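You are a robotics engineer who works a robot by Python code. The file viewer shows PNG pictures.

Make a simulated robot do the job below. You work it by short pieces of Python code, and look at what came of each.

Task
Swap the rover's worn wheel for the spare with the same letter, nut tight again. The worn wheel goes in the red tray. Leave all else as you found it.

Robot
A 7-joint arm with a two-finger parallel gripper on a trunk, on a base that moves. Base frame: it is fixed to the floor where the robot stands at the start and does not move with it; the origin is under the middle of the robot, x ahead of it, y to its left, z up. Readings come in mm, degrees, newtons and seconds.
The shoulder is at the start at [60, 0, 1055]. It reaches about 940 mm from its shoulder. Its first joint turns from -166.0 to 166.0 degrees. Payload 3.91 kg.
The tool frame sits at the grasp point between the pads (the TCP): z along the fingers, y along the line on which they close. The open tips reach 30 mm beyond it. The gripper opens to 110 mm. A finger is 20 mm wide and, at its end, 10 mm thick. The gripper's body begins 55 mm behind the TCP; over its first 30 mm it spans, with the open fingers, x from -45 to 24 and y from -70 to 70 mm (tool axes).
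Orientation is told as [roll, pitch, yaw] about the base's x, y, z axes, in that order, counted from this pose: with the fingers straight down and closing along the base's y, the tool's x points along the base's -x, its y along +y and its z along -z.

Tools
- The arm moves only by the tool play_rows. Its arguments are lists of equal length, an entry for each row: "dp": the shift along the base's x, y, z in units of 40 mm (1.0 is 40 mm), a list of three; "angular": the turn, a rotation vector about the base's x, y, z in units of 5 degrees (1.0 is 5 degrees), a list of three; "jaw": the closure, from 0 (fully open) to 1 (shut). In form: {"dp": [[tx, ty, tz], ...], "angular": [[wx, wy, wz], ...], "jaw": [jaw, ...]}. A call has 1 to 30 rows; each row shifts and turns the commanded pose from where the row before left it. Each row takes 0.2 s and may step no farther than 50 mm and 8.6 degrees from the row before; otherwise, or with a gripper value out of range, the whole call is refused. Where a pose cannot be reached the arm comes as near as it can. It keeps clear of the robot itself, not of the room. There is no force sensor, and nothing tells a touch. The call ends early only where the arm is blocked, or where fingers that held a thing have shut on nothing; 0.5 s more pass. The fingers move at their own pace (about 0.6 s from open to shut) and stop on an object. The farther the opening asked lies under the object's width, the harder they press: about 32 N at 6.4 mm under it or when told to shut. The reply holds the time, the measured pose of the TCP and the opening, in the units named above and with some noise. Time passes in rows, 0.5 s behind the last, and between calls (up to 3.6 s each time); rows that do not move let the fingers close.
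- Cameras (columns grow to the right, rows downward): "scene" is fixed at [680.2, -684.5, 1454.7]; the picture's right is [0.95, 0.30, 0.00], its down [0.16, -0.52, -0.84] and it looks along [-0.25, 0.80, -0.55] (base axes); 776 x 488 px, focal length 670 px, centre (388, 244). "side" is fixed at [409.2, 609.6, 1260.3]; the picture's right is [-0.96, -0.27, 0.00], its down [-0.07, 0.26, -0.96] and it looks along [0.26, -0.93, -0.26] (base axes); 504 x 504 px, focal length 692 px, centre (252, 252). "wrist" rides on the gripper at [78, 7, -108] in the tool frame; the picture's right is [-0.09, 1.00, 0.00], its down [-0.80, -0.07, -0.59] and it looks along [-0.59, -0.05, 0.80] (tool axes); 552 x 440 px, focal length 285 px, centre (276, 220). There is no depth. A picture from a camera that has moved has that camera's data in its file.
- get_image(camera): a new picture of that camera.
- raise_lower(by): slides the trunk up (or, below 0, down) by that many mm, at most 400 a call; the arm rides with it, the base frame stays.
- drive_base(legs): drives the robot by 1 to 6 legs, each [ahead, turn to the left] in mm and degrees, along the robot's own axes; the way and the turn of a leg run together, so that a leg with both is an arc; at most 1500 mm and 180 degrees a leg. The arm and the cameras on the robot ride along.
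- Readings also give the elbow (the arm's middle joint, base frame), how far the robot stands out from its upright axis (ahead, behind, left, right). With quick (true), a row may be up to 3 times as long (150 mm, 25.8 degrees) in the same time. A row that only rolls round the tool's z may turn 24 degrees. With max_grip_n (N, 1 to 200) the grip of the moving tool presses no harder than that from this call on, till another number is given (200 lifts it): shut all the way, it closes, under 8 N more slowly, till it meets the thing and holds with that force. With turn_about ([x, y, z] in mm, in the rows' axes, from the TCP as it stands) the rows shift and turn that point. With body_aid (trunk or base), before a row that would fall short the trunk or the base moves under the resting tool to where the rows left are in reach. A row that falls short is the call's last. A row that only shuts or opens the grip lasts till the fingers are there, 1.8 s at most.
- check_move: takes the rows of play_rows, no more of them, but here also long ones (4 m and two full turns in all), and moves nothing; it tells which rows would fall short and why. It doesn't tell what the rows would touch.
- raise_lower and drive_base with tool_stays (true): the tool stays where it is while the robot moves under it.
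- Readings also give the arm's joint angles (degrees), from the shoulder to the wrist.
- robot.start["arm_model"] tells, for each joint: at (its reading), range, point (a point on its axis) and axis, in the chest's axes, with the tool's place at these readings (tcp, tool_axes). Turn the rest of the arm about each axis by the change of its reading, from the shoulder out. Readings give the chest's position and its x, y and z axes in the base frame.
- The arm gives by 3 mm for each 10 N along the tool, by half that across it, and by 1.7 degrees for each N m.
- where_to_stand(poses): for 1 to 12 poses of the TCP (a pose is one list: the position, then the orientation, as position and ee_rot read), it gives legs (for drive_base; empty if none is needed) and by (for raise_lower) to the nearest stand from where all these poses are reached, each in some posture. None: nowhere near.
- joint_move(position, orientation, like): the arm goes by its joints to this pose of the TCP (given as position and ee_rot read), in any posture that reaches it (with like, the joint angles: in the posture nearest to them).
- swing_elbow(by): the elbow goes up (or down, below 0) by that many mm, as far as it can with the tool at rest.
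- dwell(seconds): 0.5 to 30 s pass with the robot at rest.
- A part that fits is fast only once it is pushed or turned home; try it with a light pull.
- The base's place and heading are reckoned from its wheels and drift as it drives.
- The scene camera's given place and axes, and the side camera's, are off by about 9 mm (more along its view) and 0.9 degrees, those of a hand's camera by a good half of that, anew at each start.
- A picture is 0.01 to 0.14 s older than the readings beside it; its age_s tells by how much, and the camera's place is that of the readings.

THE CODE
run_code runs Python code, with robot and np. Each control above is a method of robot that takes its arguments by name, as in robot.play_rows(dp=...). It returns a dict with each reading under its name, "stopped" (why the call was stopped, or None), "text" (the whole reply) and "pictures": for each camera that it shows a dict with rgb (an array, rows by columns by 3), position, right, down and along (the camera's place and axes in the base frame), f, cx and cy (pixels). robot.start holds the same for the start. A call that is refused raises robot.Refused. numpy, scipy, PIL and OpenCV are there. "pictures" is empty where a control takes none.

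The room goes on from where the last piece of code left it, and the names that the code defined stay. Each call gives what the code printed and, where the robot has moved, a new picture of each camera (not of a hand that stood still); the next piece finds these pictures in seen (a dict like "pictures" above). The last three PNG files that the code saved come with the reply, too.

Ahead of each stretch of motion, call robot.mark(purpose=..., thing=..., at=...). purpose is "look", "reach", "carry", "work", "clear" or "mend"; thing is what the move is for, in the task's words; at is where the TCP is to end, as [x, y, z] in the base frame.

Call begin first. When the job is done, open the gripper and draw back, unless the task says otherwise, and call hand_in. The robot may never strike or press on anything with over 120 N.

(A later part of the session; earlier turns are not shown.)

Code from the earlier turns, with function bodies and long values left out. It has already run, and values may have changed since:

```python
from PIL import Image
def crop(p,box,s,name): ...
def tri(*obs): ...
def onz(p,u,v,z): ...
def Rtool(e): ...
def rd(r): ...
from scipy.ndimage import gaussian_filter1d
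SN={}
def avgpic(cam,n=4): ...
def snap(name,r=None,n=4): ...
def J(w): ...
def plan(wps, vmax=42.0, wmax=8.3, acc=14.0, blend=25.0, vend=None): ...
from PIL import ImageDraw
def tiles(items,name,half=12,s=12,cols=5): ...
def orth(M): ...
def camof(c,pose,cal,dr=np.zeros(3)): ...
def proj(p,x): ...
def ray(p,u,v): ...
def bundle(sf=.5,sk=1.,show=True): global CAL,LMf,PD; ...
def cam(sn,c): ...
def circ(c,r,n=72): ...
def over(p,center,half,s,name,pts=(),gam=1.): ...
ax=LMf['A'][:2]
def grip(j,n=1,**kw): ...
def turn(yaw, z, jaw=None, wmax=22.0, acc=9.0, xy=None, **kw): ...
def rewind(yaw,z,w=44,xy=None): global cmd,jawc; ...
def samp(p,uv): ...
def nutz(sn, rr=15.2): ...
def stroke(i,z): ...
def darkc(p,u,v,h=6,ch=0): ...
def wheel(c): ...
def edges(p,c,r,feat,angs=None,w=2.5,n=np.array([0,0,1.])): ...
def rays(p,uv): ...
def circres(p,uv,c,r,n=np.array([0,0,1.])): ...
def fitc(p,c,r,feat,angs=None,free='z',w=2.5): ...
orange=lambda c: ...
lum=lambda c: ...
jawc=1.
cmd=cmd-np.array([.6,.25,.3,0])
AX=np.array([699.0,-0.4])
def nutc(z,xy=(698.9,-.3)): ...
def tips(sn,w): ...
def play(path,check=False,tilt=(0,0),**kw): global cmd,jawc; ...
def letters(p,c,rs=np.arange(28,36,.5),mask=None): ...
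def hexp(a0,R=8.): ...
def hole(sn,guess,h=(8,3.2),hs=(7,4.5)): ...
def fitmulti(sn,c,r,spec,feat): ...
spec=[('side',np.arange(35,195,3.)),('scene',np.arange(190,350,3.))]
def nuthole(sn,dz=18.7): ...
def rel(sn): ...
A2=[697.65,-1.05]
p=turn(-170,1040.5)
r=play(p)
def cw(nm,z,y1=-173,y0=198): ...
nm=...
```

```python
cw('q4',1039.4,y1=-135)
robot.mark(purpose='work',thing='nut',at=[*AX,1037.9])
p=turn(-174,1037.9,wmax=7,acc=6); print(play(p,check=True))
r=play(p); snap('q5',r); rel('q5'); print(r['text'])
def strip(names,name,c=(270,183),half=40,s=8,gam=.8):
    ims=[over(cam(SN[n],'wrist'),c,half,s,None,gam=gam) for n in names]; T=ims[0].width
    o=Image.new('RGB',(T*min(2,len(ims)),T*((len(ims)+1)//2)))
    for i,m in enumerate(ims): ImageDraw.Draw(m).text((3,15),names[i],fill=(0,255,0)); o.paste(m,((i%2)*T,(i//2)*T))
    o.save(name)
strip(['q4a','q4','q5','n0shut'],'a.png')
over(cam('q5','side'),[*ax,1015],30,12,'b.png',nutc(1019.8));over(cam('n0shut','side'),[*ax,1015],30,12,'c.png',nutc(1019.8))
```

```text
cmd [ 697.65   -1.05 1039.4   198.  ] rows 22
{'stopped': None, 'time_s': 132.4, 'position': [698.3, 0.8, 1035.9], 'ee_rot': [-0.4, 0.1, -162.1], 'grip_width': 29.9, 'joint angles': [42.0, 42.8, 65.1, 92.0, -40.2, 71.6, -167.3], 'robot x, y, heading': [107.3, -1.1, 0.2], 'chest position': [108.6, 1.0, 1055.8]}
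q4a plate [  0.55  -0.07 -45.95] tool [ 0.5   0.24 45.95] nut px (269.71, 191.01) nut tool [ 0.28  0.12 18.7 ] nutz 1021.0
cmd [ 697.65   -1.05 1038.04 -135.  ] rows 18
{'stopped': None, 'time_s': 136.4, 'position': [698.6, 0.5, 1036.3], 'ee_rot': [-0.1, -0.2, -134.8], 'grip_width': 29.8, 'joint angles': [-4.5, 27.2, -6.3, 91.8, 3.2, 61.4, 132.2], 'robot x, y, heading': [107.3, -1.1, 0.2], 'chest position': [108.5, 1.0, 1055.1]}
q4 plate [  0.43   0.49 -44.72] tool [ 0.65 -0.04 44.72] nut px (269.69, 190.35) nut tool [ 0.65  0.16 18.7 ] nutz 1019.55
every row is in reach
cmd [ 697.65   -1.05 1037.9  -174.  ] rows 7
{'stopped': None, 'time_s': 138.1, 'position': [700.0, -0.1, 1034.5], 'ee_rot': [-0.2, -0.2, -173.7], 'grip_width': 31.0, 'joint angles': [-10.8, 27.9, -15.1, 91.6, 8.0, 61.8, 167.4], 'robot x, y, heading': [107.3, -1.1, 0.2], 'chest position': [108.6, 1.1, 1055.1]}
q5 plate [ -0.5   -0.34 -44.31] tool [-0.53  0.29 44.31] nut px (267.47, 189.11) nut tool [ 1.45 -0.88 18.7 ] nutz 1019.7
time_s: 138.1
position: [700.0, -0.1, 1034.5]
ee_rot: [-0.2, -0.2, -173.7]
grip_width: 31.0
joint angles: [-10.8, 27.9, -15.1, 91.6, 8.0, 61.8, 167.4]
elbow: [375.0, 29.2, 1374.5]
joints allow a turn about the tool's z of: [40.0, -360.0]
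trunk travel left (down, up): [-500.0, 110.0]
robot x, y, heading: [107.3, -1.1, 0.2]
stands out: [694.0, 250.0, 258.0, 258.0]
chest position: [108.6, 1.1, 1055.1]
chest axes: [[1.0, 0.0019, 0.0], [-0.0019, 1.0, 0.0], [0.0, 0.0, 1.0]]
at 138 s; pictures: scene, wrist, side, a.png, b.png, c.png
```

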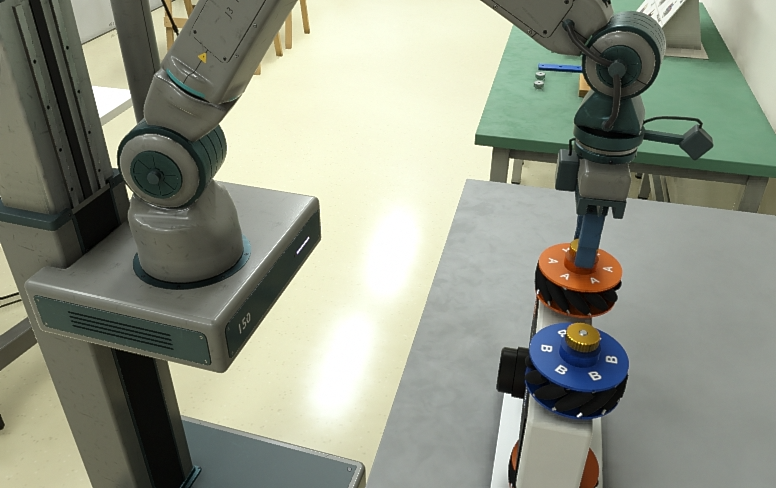

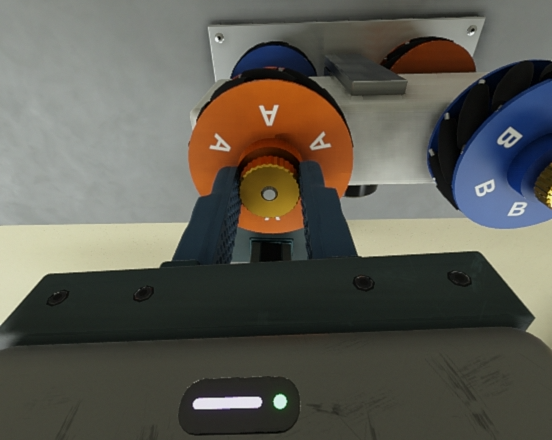

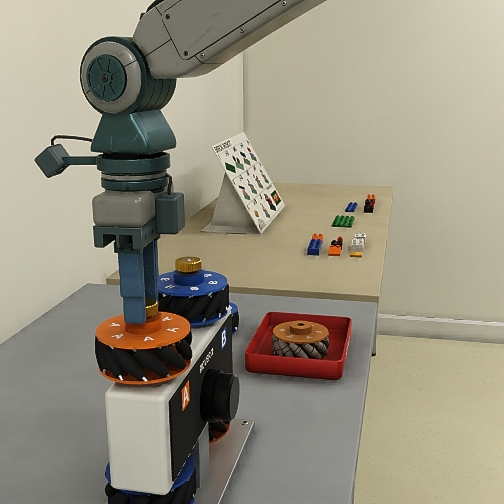

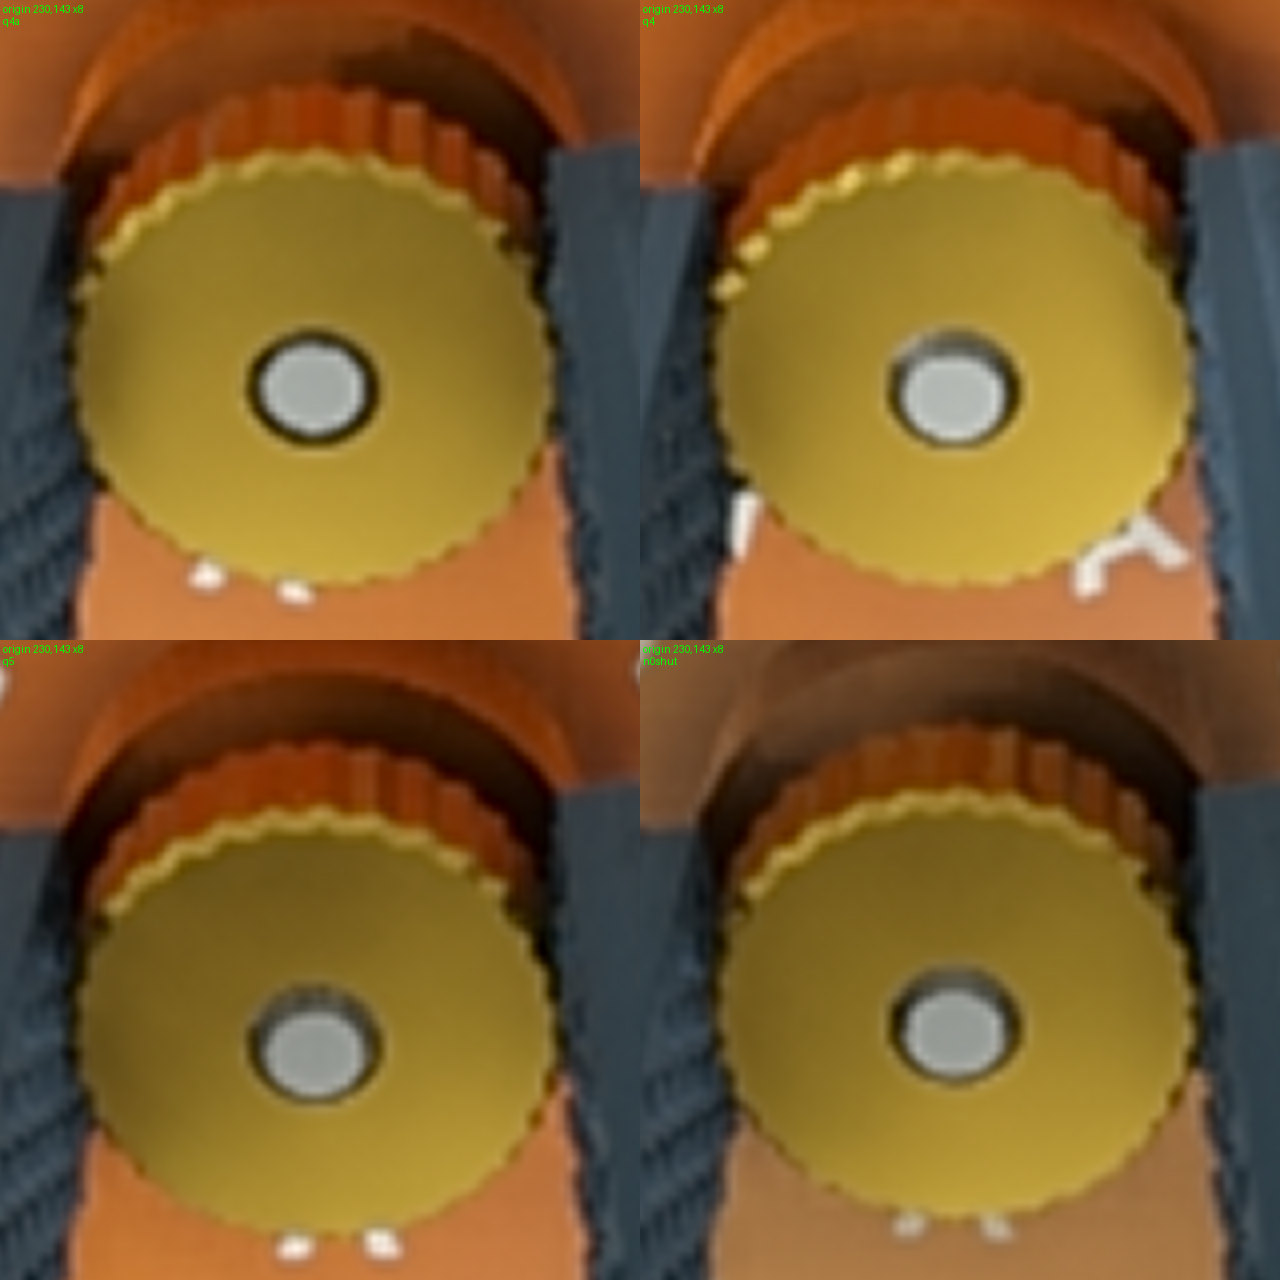

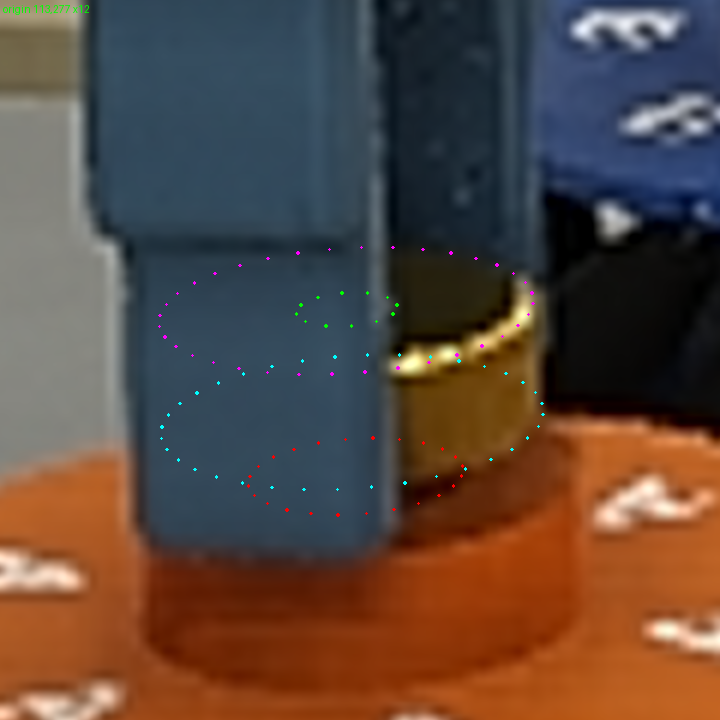

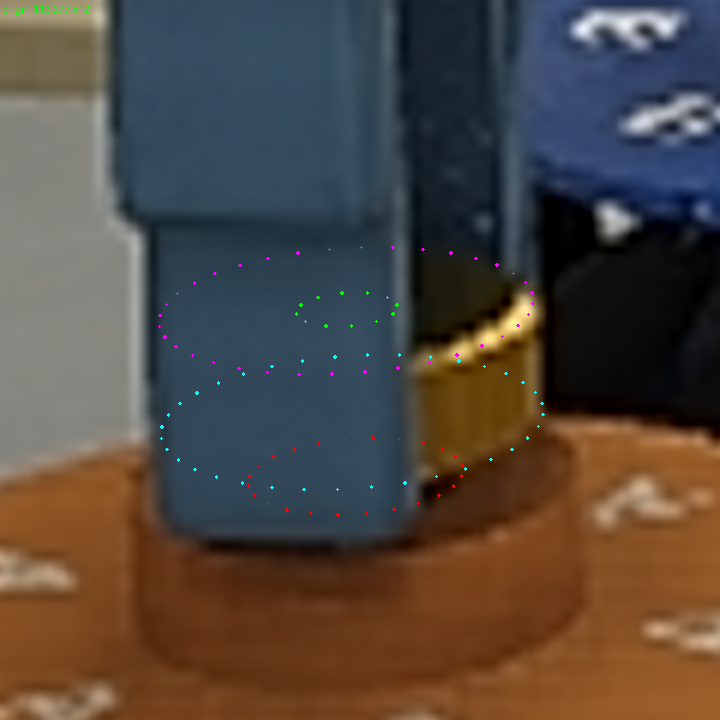

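```python
def knurl(sn,N=None):
    p=cam(SN[sn],'wrist'); c=SN[sn]['cmd']; z=c[2]-18.2
    ctr=fitc(p,[*c[:2],z],4.2,lambda q:-q[...,0],free='r',w=1.6)[0]
    a=np.radians(np.arange(-55,55,.25)); th=a+np.radians(c[3]+180); rs=np.arange(15.2,16.3,.1)
    X=np.stack(np.broadcast_arrays(ctr[0]+rs[:,None]*np.cos(th),ctr[1]+rs[:,None]*np.sin(th),z+0*th),-1)
    g=samp(p,proj(p,X))[...,1].mean(0); g=(g-gaussian_filter1d(g,35))*np.hanning(len(g))
    if N is None: return [(n,round(abs((g*np.exp(1j*n*a)).sum()))) for n in range(22,38,2)]
    return round(float(np.degrees(np.angle((g*np.exp(1j*N*a)).sum()))/N),1)
k=knurl('q3');print(k); N=max(k,key=lambda x:x[1])[0]
for sn in ('n0shut','n1','n2','n3shut','n4','q2a','q2','q3a','q3','q4a','q4','q5'): print(sn,knurl(sn,N),SN[sn]['r']['grip_width'],SN[sn]['cmd'][3],SN[sn]['r']['ee_rot'][2],letters(cam(SN[sn],'wrist'),fitc(cam(SN[sn],'wrist'),[*SN[sn]['cmd'][:2],992.5],47,orange)[0])[1][0])
```

```text
[(22, 130), (24, 66), (26, 164), (28, 234), (30, 574), (32, 1003), (34, 987), (36, 483)]
n0shut 4.8 30.9 -170.0 -170.2 (3.3, 7.0)
n1 2.3 29.9 -50.0 -49.8 (15.0, 0.4)
n2 5.1 29.9 166.0 165.9 (3.5, 7.0)
n3shut 3.3 31.0 -170.0 -170.3 (3.4, 7.0)
n4 2.8 31.0 178.0 178.3 (3.2, 7.1)
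q2a 5.4 30.8 198.0 -162.0 (2.5, 11.3)
q2 5.6 30.8 -173.0 -173.1 (3.1, 11.7)
q3a 5.5 30.9 198.0 -161.8 (2.4, 11.3)
q3 5.2 30.9 -173.0 -173.2 (3.1, 11.6)
q4a 5.3 29.9 198.0 -162.1 (2.9, 11.4)
q4 -5.3 29.8 -135.0 -134.8 (1.9, 11.2)
q5 4.7 31.0 -174.0 -173.7 (2.8, 11.5)
at 138 s; pictures: none, as the robot has not moved
```

```python
def trueyaw(sn):
    p=cam(SN[sn],'wrist'); o=[]
    for X in ([745.24,61.79,770.4],[762.06,-213.2,770.4]):
        u,v=proj(p,X); u,v=darkc(p,u,v,3); u,v=darkc(p,u,v,2); o.append(onz(p,u,v,770.4))
    d=o[0]-o[1]; return round(float(np.degrees(np.arctan2(274.99,-16.82)-np.arctan2(d[1],d[0]))),2)
print([(sn,trueyaw(sn)) for sn in ('n0open','n3shut','p2','q1','q2a','q2','q3a','q3','q4a','q5')])
robot.mark(purpose='work',thing='nut',at=[*AX,1038])
p=turn(-191,1038.1,wmax=5,acc=6); c_=play(p,check=True); print(c_); assert c_.startswith('every')
r=play(p); snap('q6',r); rel('q6'); print(knurl('q6',32),trueyaw('q6'))
strip(['q5','q6'],'a.png')
over(cam('q6','side'),[*ax,1015],30,12,'b.png',nutc(1019.8))
```

```text
[('n0open', 0.18), ('n3shut', -0.02), ('p2', 0.27), ('q1', -0.09), ('q2a', 0.32), ('q2', 0.25), ('q3a', 0.4), ('q3', 0.18), ('q4a', 0.15), ('q5', 0.57)]
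every row is in reach
cmd [ 697.65   -1.05 1038.1  -191.  ] rows 5
{'stopped': None, 'time_s': 139.5, 'position': [699.9, -0.2, 1034.4], 'ee_rot': [-0.3, 0.1, 170.1], 'grip_width': 30.4, 'joint angles': [-29.0, 32.7, -41.9, 91.9, 23.9, 64.5, 171.2], 'robot x, y, heading': [107.3, -1.1, 0.2], 'chest position': [108.7, 1.3, 1055.2]}
q6 plate [ -0.64  -0.3  -44.43] tool [-0.57  0.42 44.43] nut px (266.47, 188.79) nut tool [ 1.67 -1.36 18.7 ] nutz 1019.7
-1.8 -0.01
at 140 s; pictures: scene, wrist, side, a.png, b.png
```

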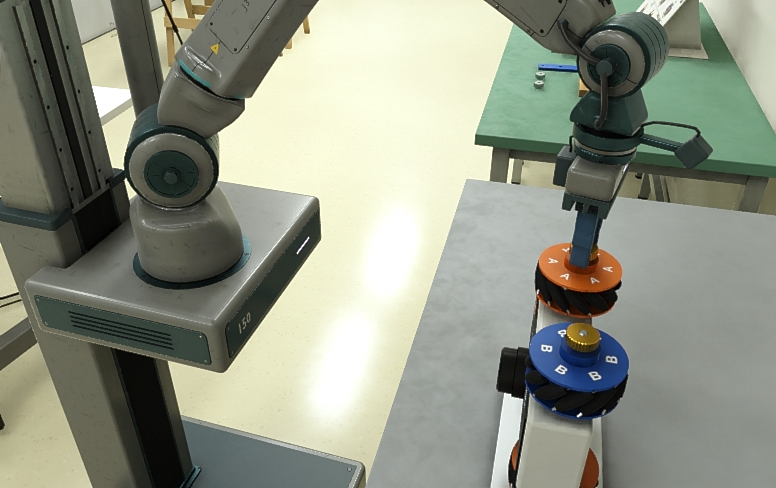

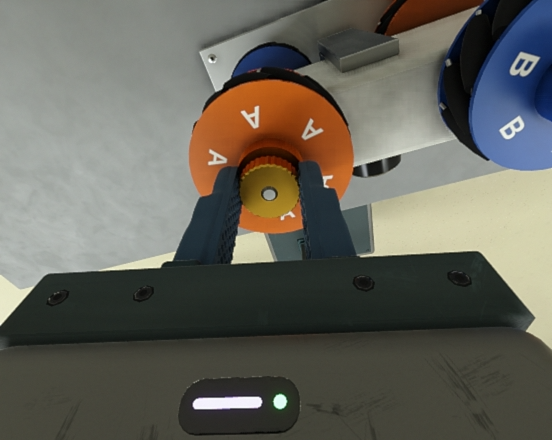

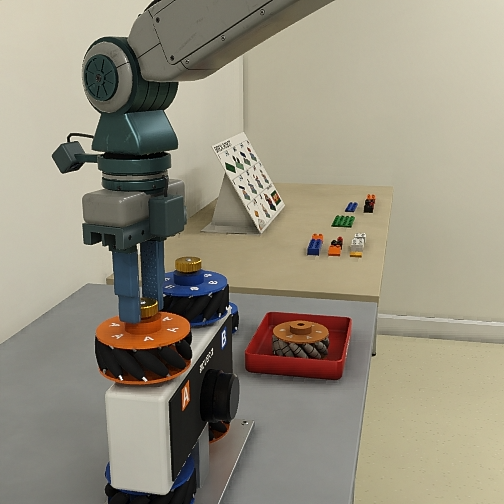

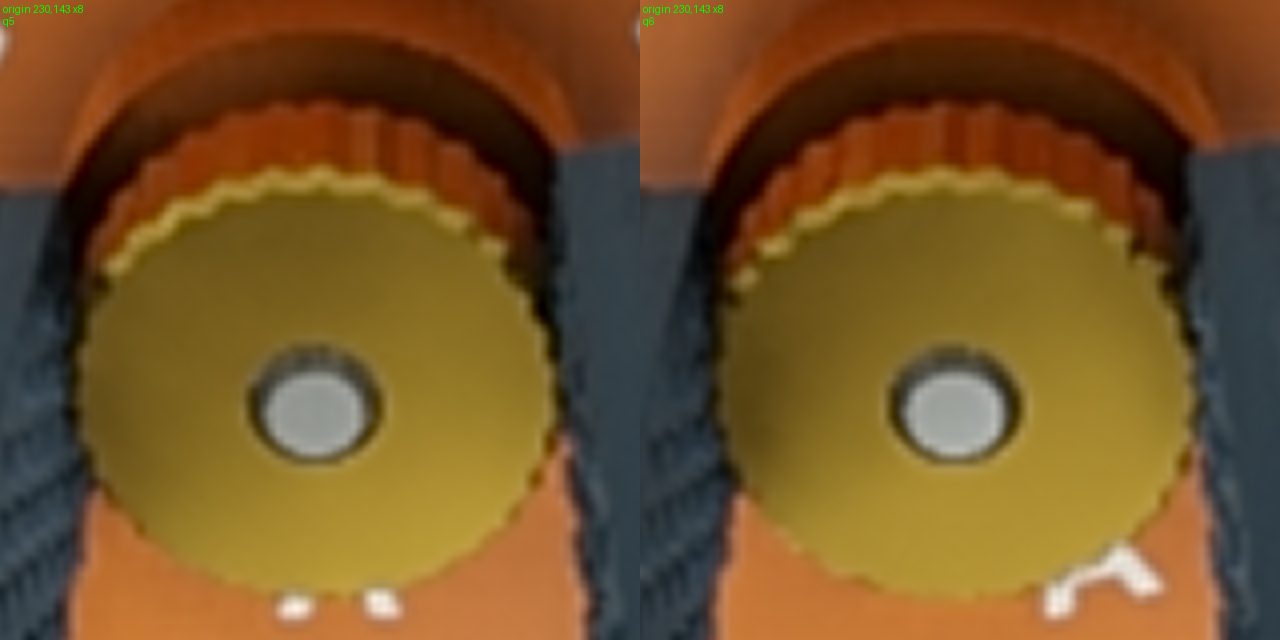

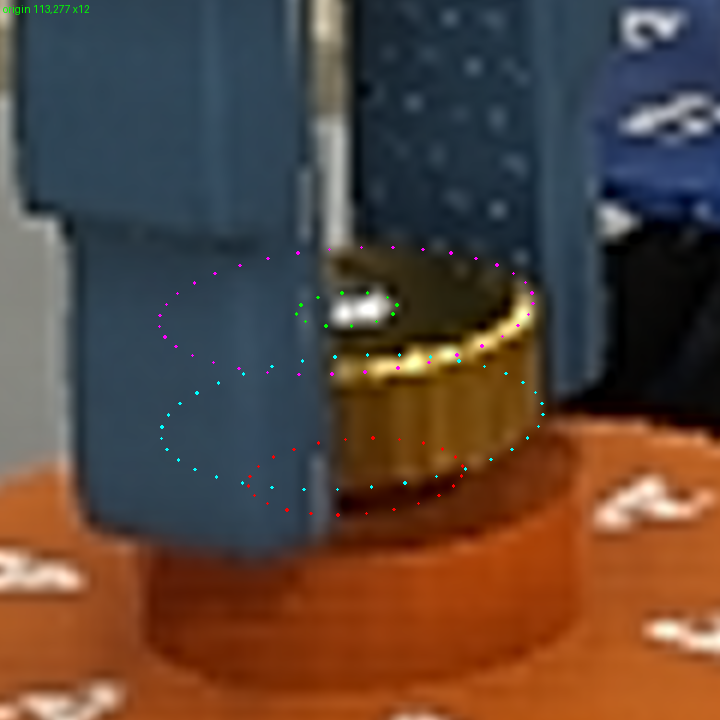

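```python
robot.mark(purpose='work',thing='nut',at=[*AX,1042])
r=play([[*cmd,1],[*cmd[:2],1040,cmd[3],1],[*cmd[:2],1041.5,cmd[3],1]]); snap('q7',r); rel('q7')
if abs(nutz('q7')-1019.7)<.3:
    robot.mark(purpose='clear',thing='nut',at=[560,-20,1150])
    p0=[[*cmd,jawc]]; jawc=J(56)
    p=plan([[*cmd[:2],1095,-184,J(90)],[560,-20,1150,-150,0]],acc=12,blend=40)
    p=np.vstack([p0,p]); print(play(p,check=True))
    r=play(p); snap('end',r)
    print(nutz('end'),fitmulti('end',[699,-.5,952.5],47.3,spec,orange))
    a=over(cam('hover','side'),[*ax,990],55,6,None);b=over(cam('end','side'),[*ax,990],55,6,None)
    c=over(cam('hover','scene'),[*ax,990],55,6,None);d=over(cam('end','scene'),[*ax,990],55,6,None)
    o=Image.new('RGB',(1320,1320));o.paste(a,(0,0));o.paste(b,(660,0));o.paste(c,(0,660));o.paste(d,(660,660));o.save('a.png')
    df=lambda c:np.clip(np.abs(SN['end'][c]['rgb']-SN['drive'][c]['rgb'])*3,0,255).astype(np.uint8)
    o=Image.new('RGB',(1280,504));o.paste(Image.fromarray(df('scene')),(0,0));o.paste(Image.fromarray(df('side')),(776,0));o.save('b.png')
```

```text
cmd [ 697.65   -1.05 1041.5  -191.  ] rows 2
{'stopped': None, 'time_s': 140.1, 'position': [699.9, -0.2, 1034.4], 'ee_rot': [-0.3, 0.0, 170.0], 'grip_width': 30.4, 'joint angles': [-30.8, 33.6, -44.8, 91.8, 25.8, 65.3, 169.9], 'robot x, y, heading': [107.3, -1.1, 0.2], 'chest position': [108.4, 0.7, 1055.8]}
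q7 plate [ -0.62  -0.33 -44.56] tool [-0.55  0.44 44.56] nut px (266.69, 188.99) nut tool [ 1.55 -1.27 18.7 ] nutz 1019.75
every row is in reach
cmd [ 560.  -20. 1150. -150.] rows 10
{'stopped': None, 'time_s': 142.8, 'position': [561.0, -17.0, 1146.8], 'ee_rot': [0.1, 0.2, -149.9], 'grip_width': 110.0, 'joint angles': [-42.8, 2.7, -47.0, 107.6, 2.0, 70.4, 145.2], 'robot x, y, heading': [107.3, -1.1, 0.2], 'chest position': [108.1, 0.8, 1055.5]}
1019.85 (array([698.81,  -0.62, 952.49]), 0.15)
at 143 s; pictures: scene, wrist, side, a.png, b.png
```

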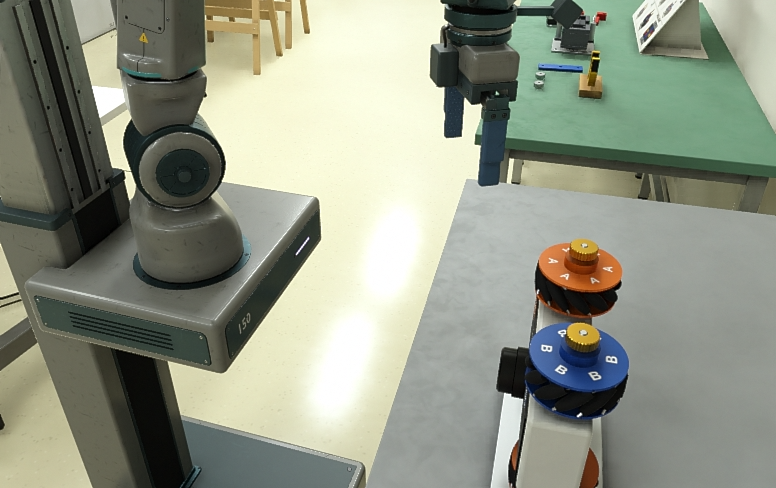

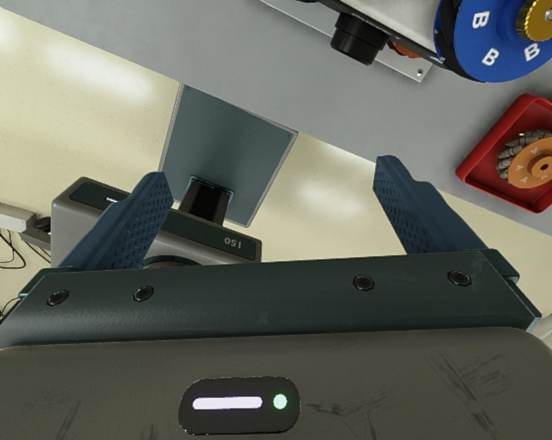

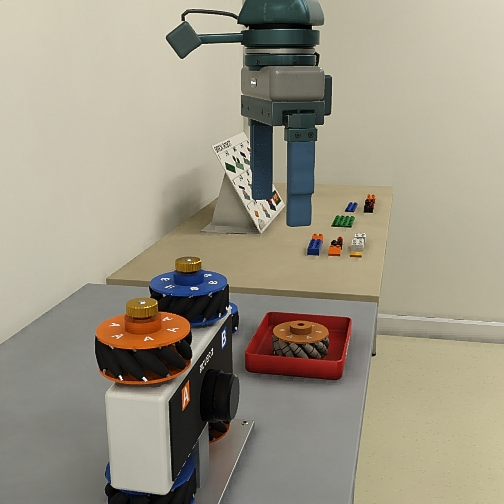

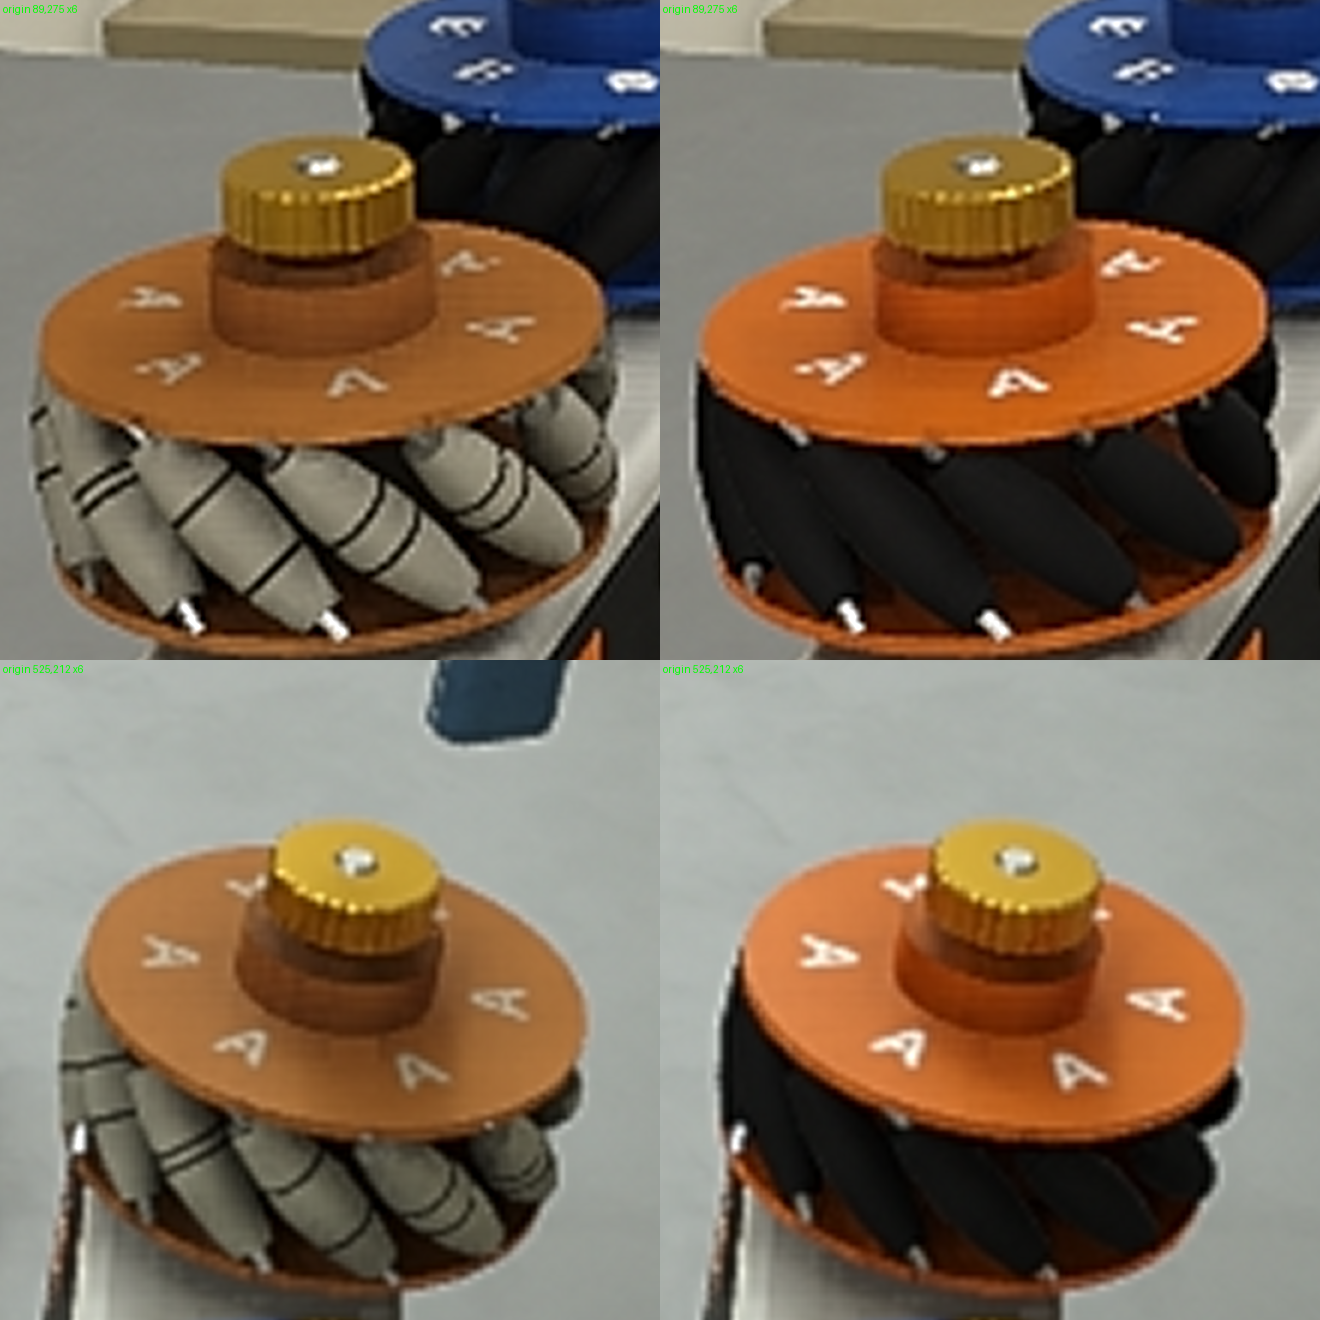

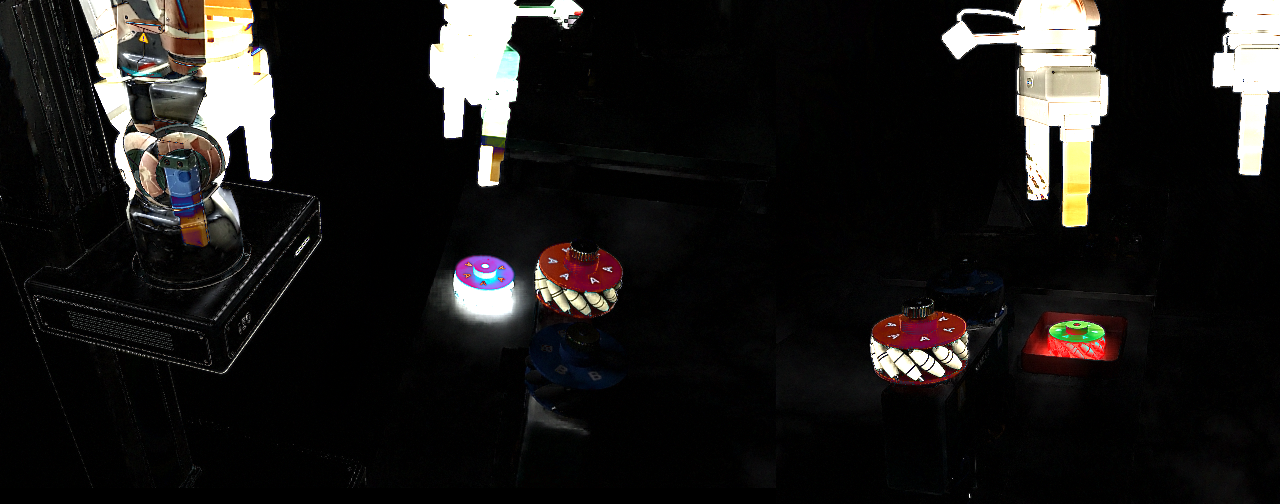

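Request:
hand_in()

```text
Handed in.
```

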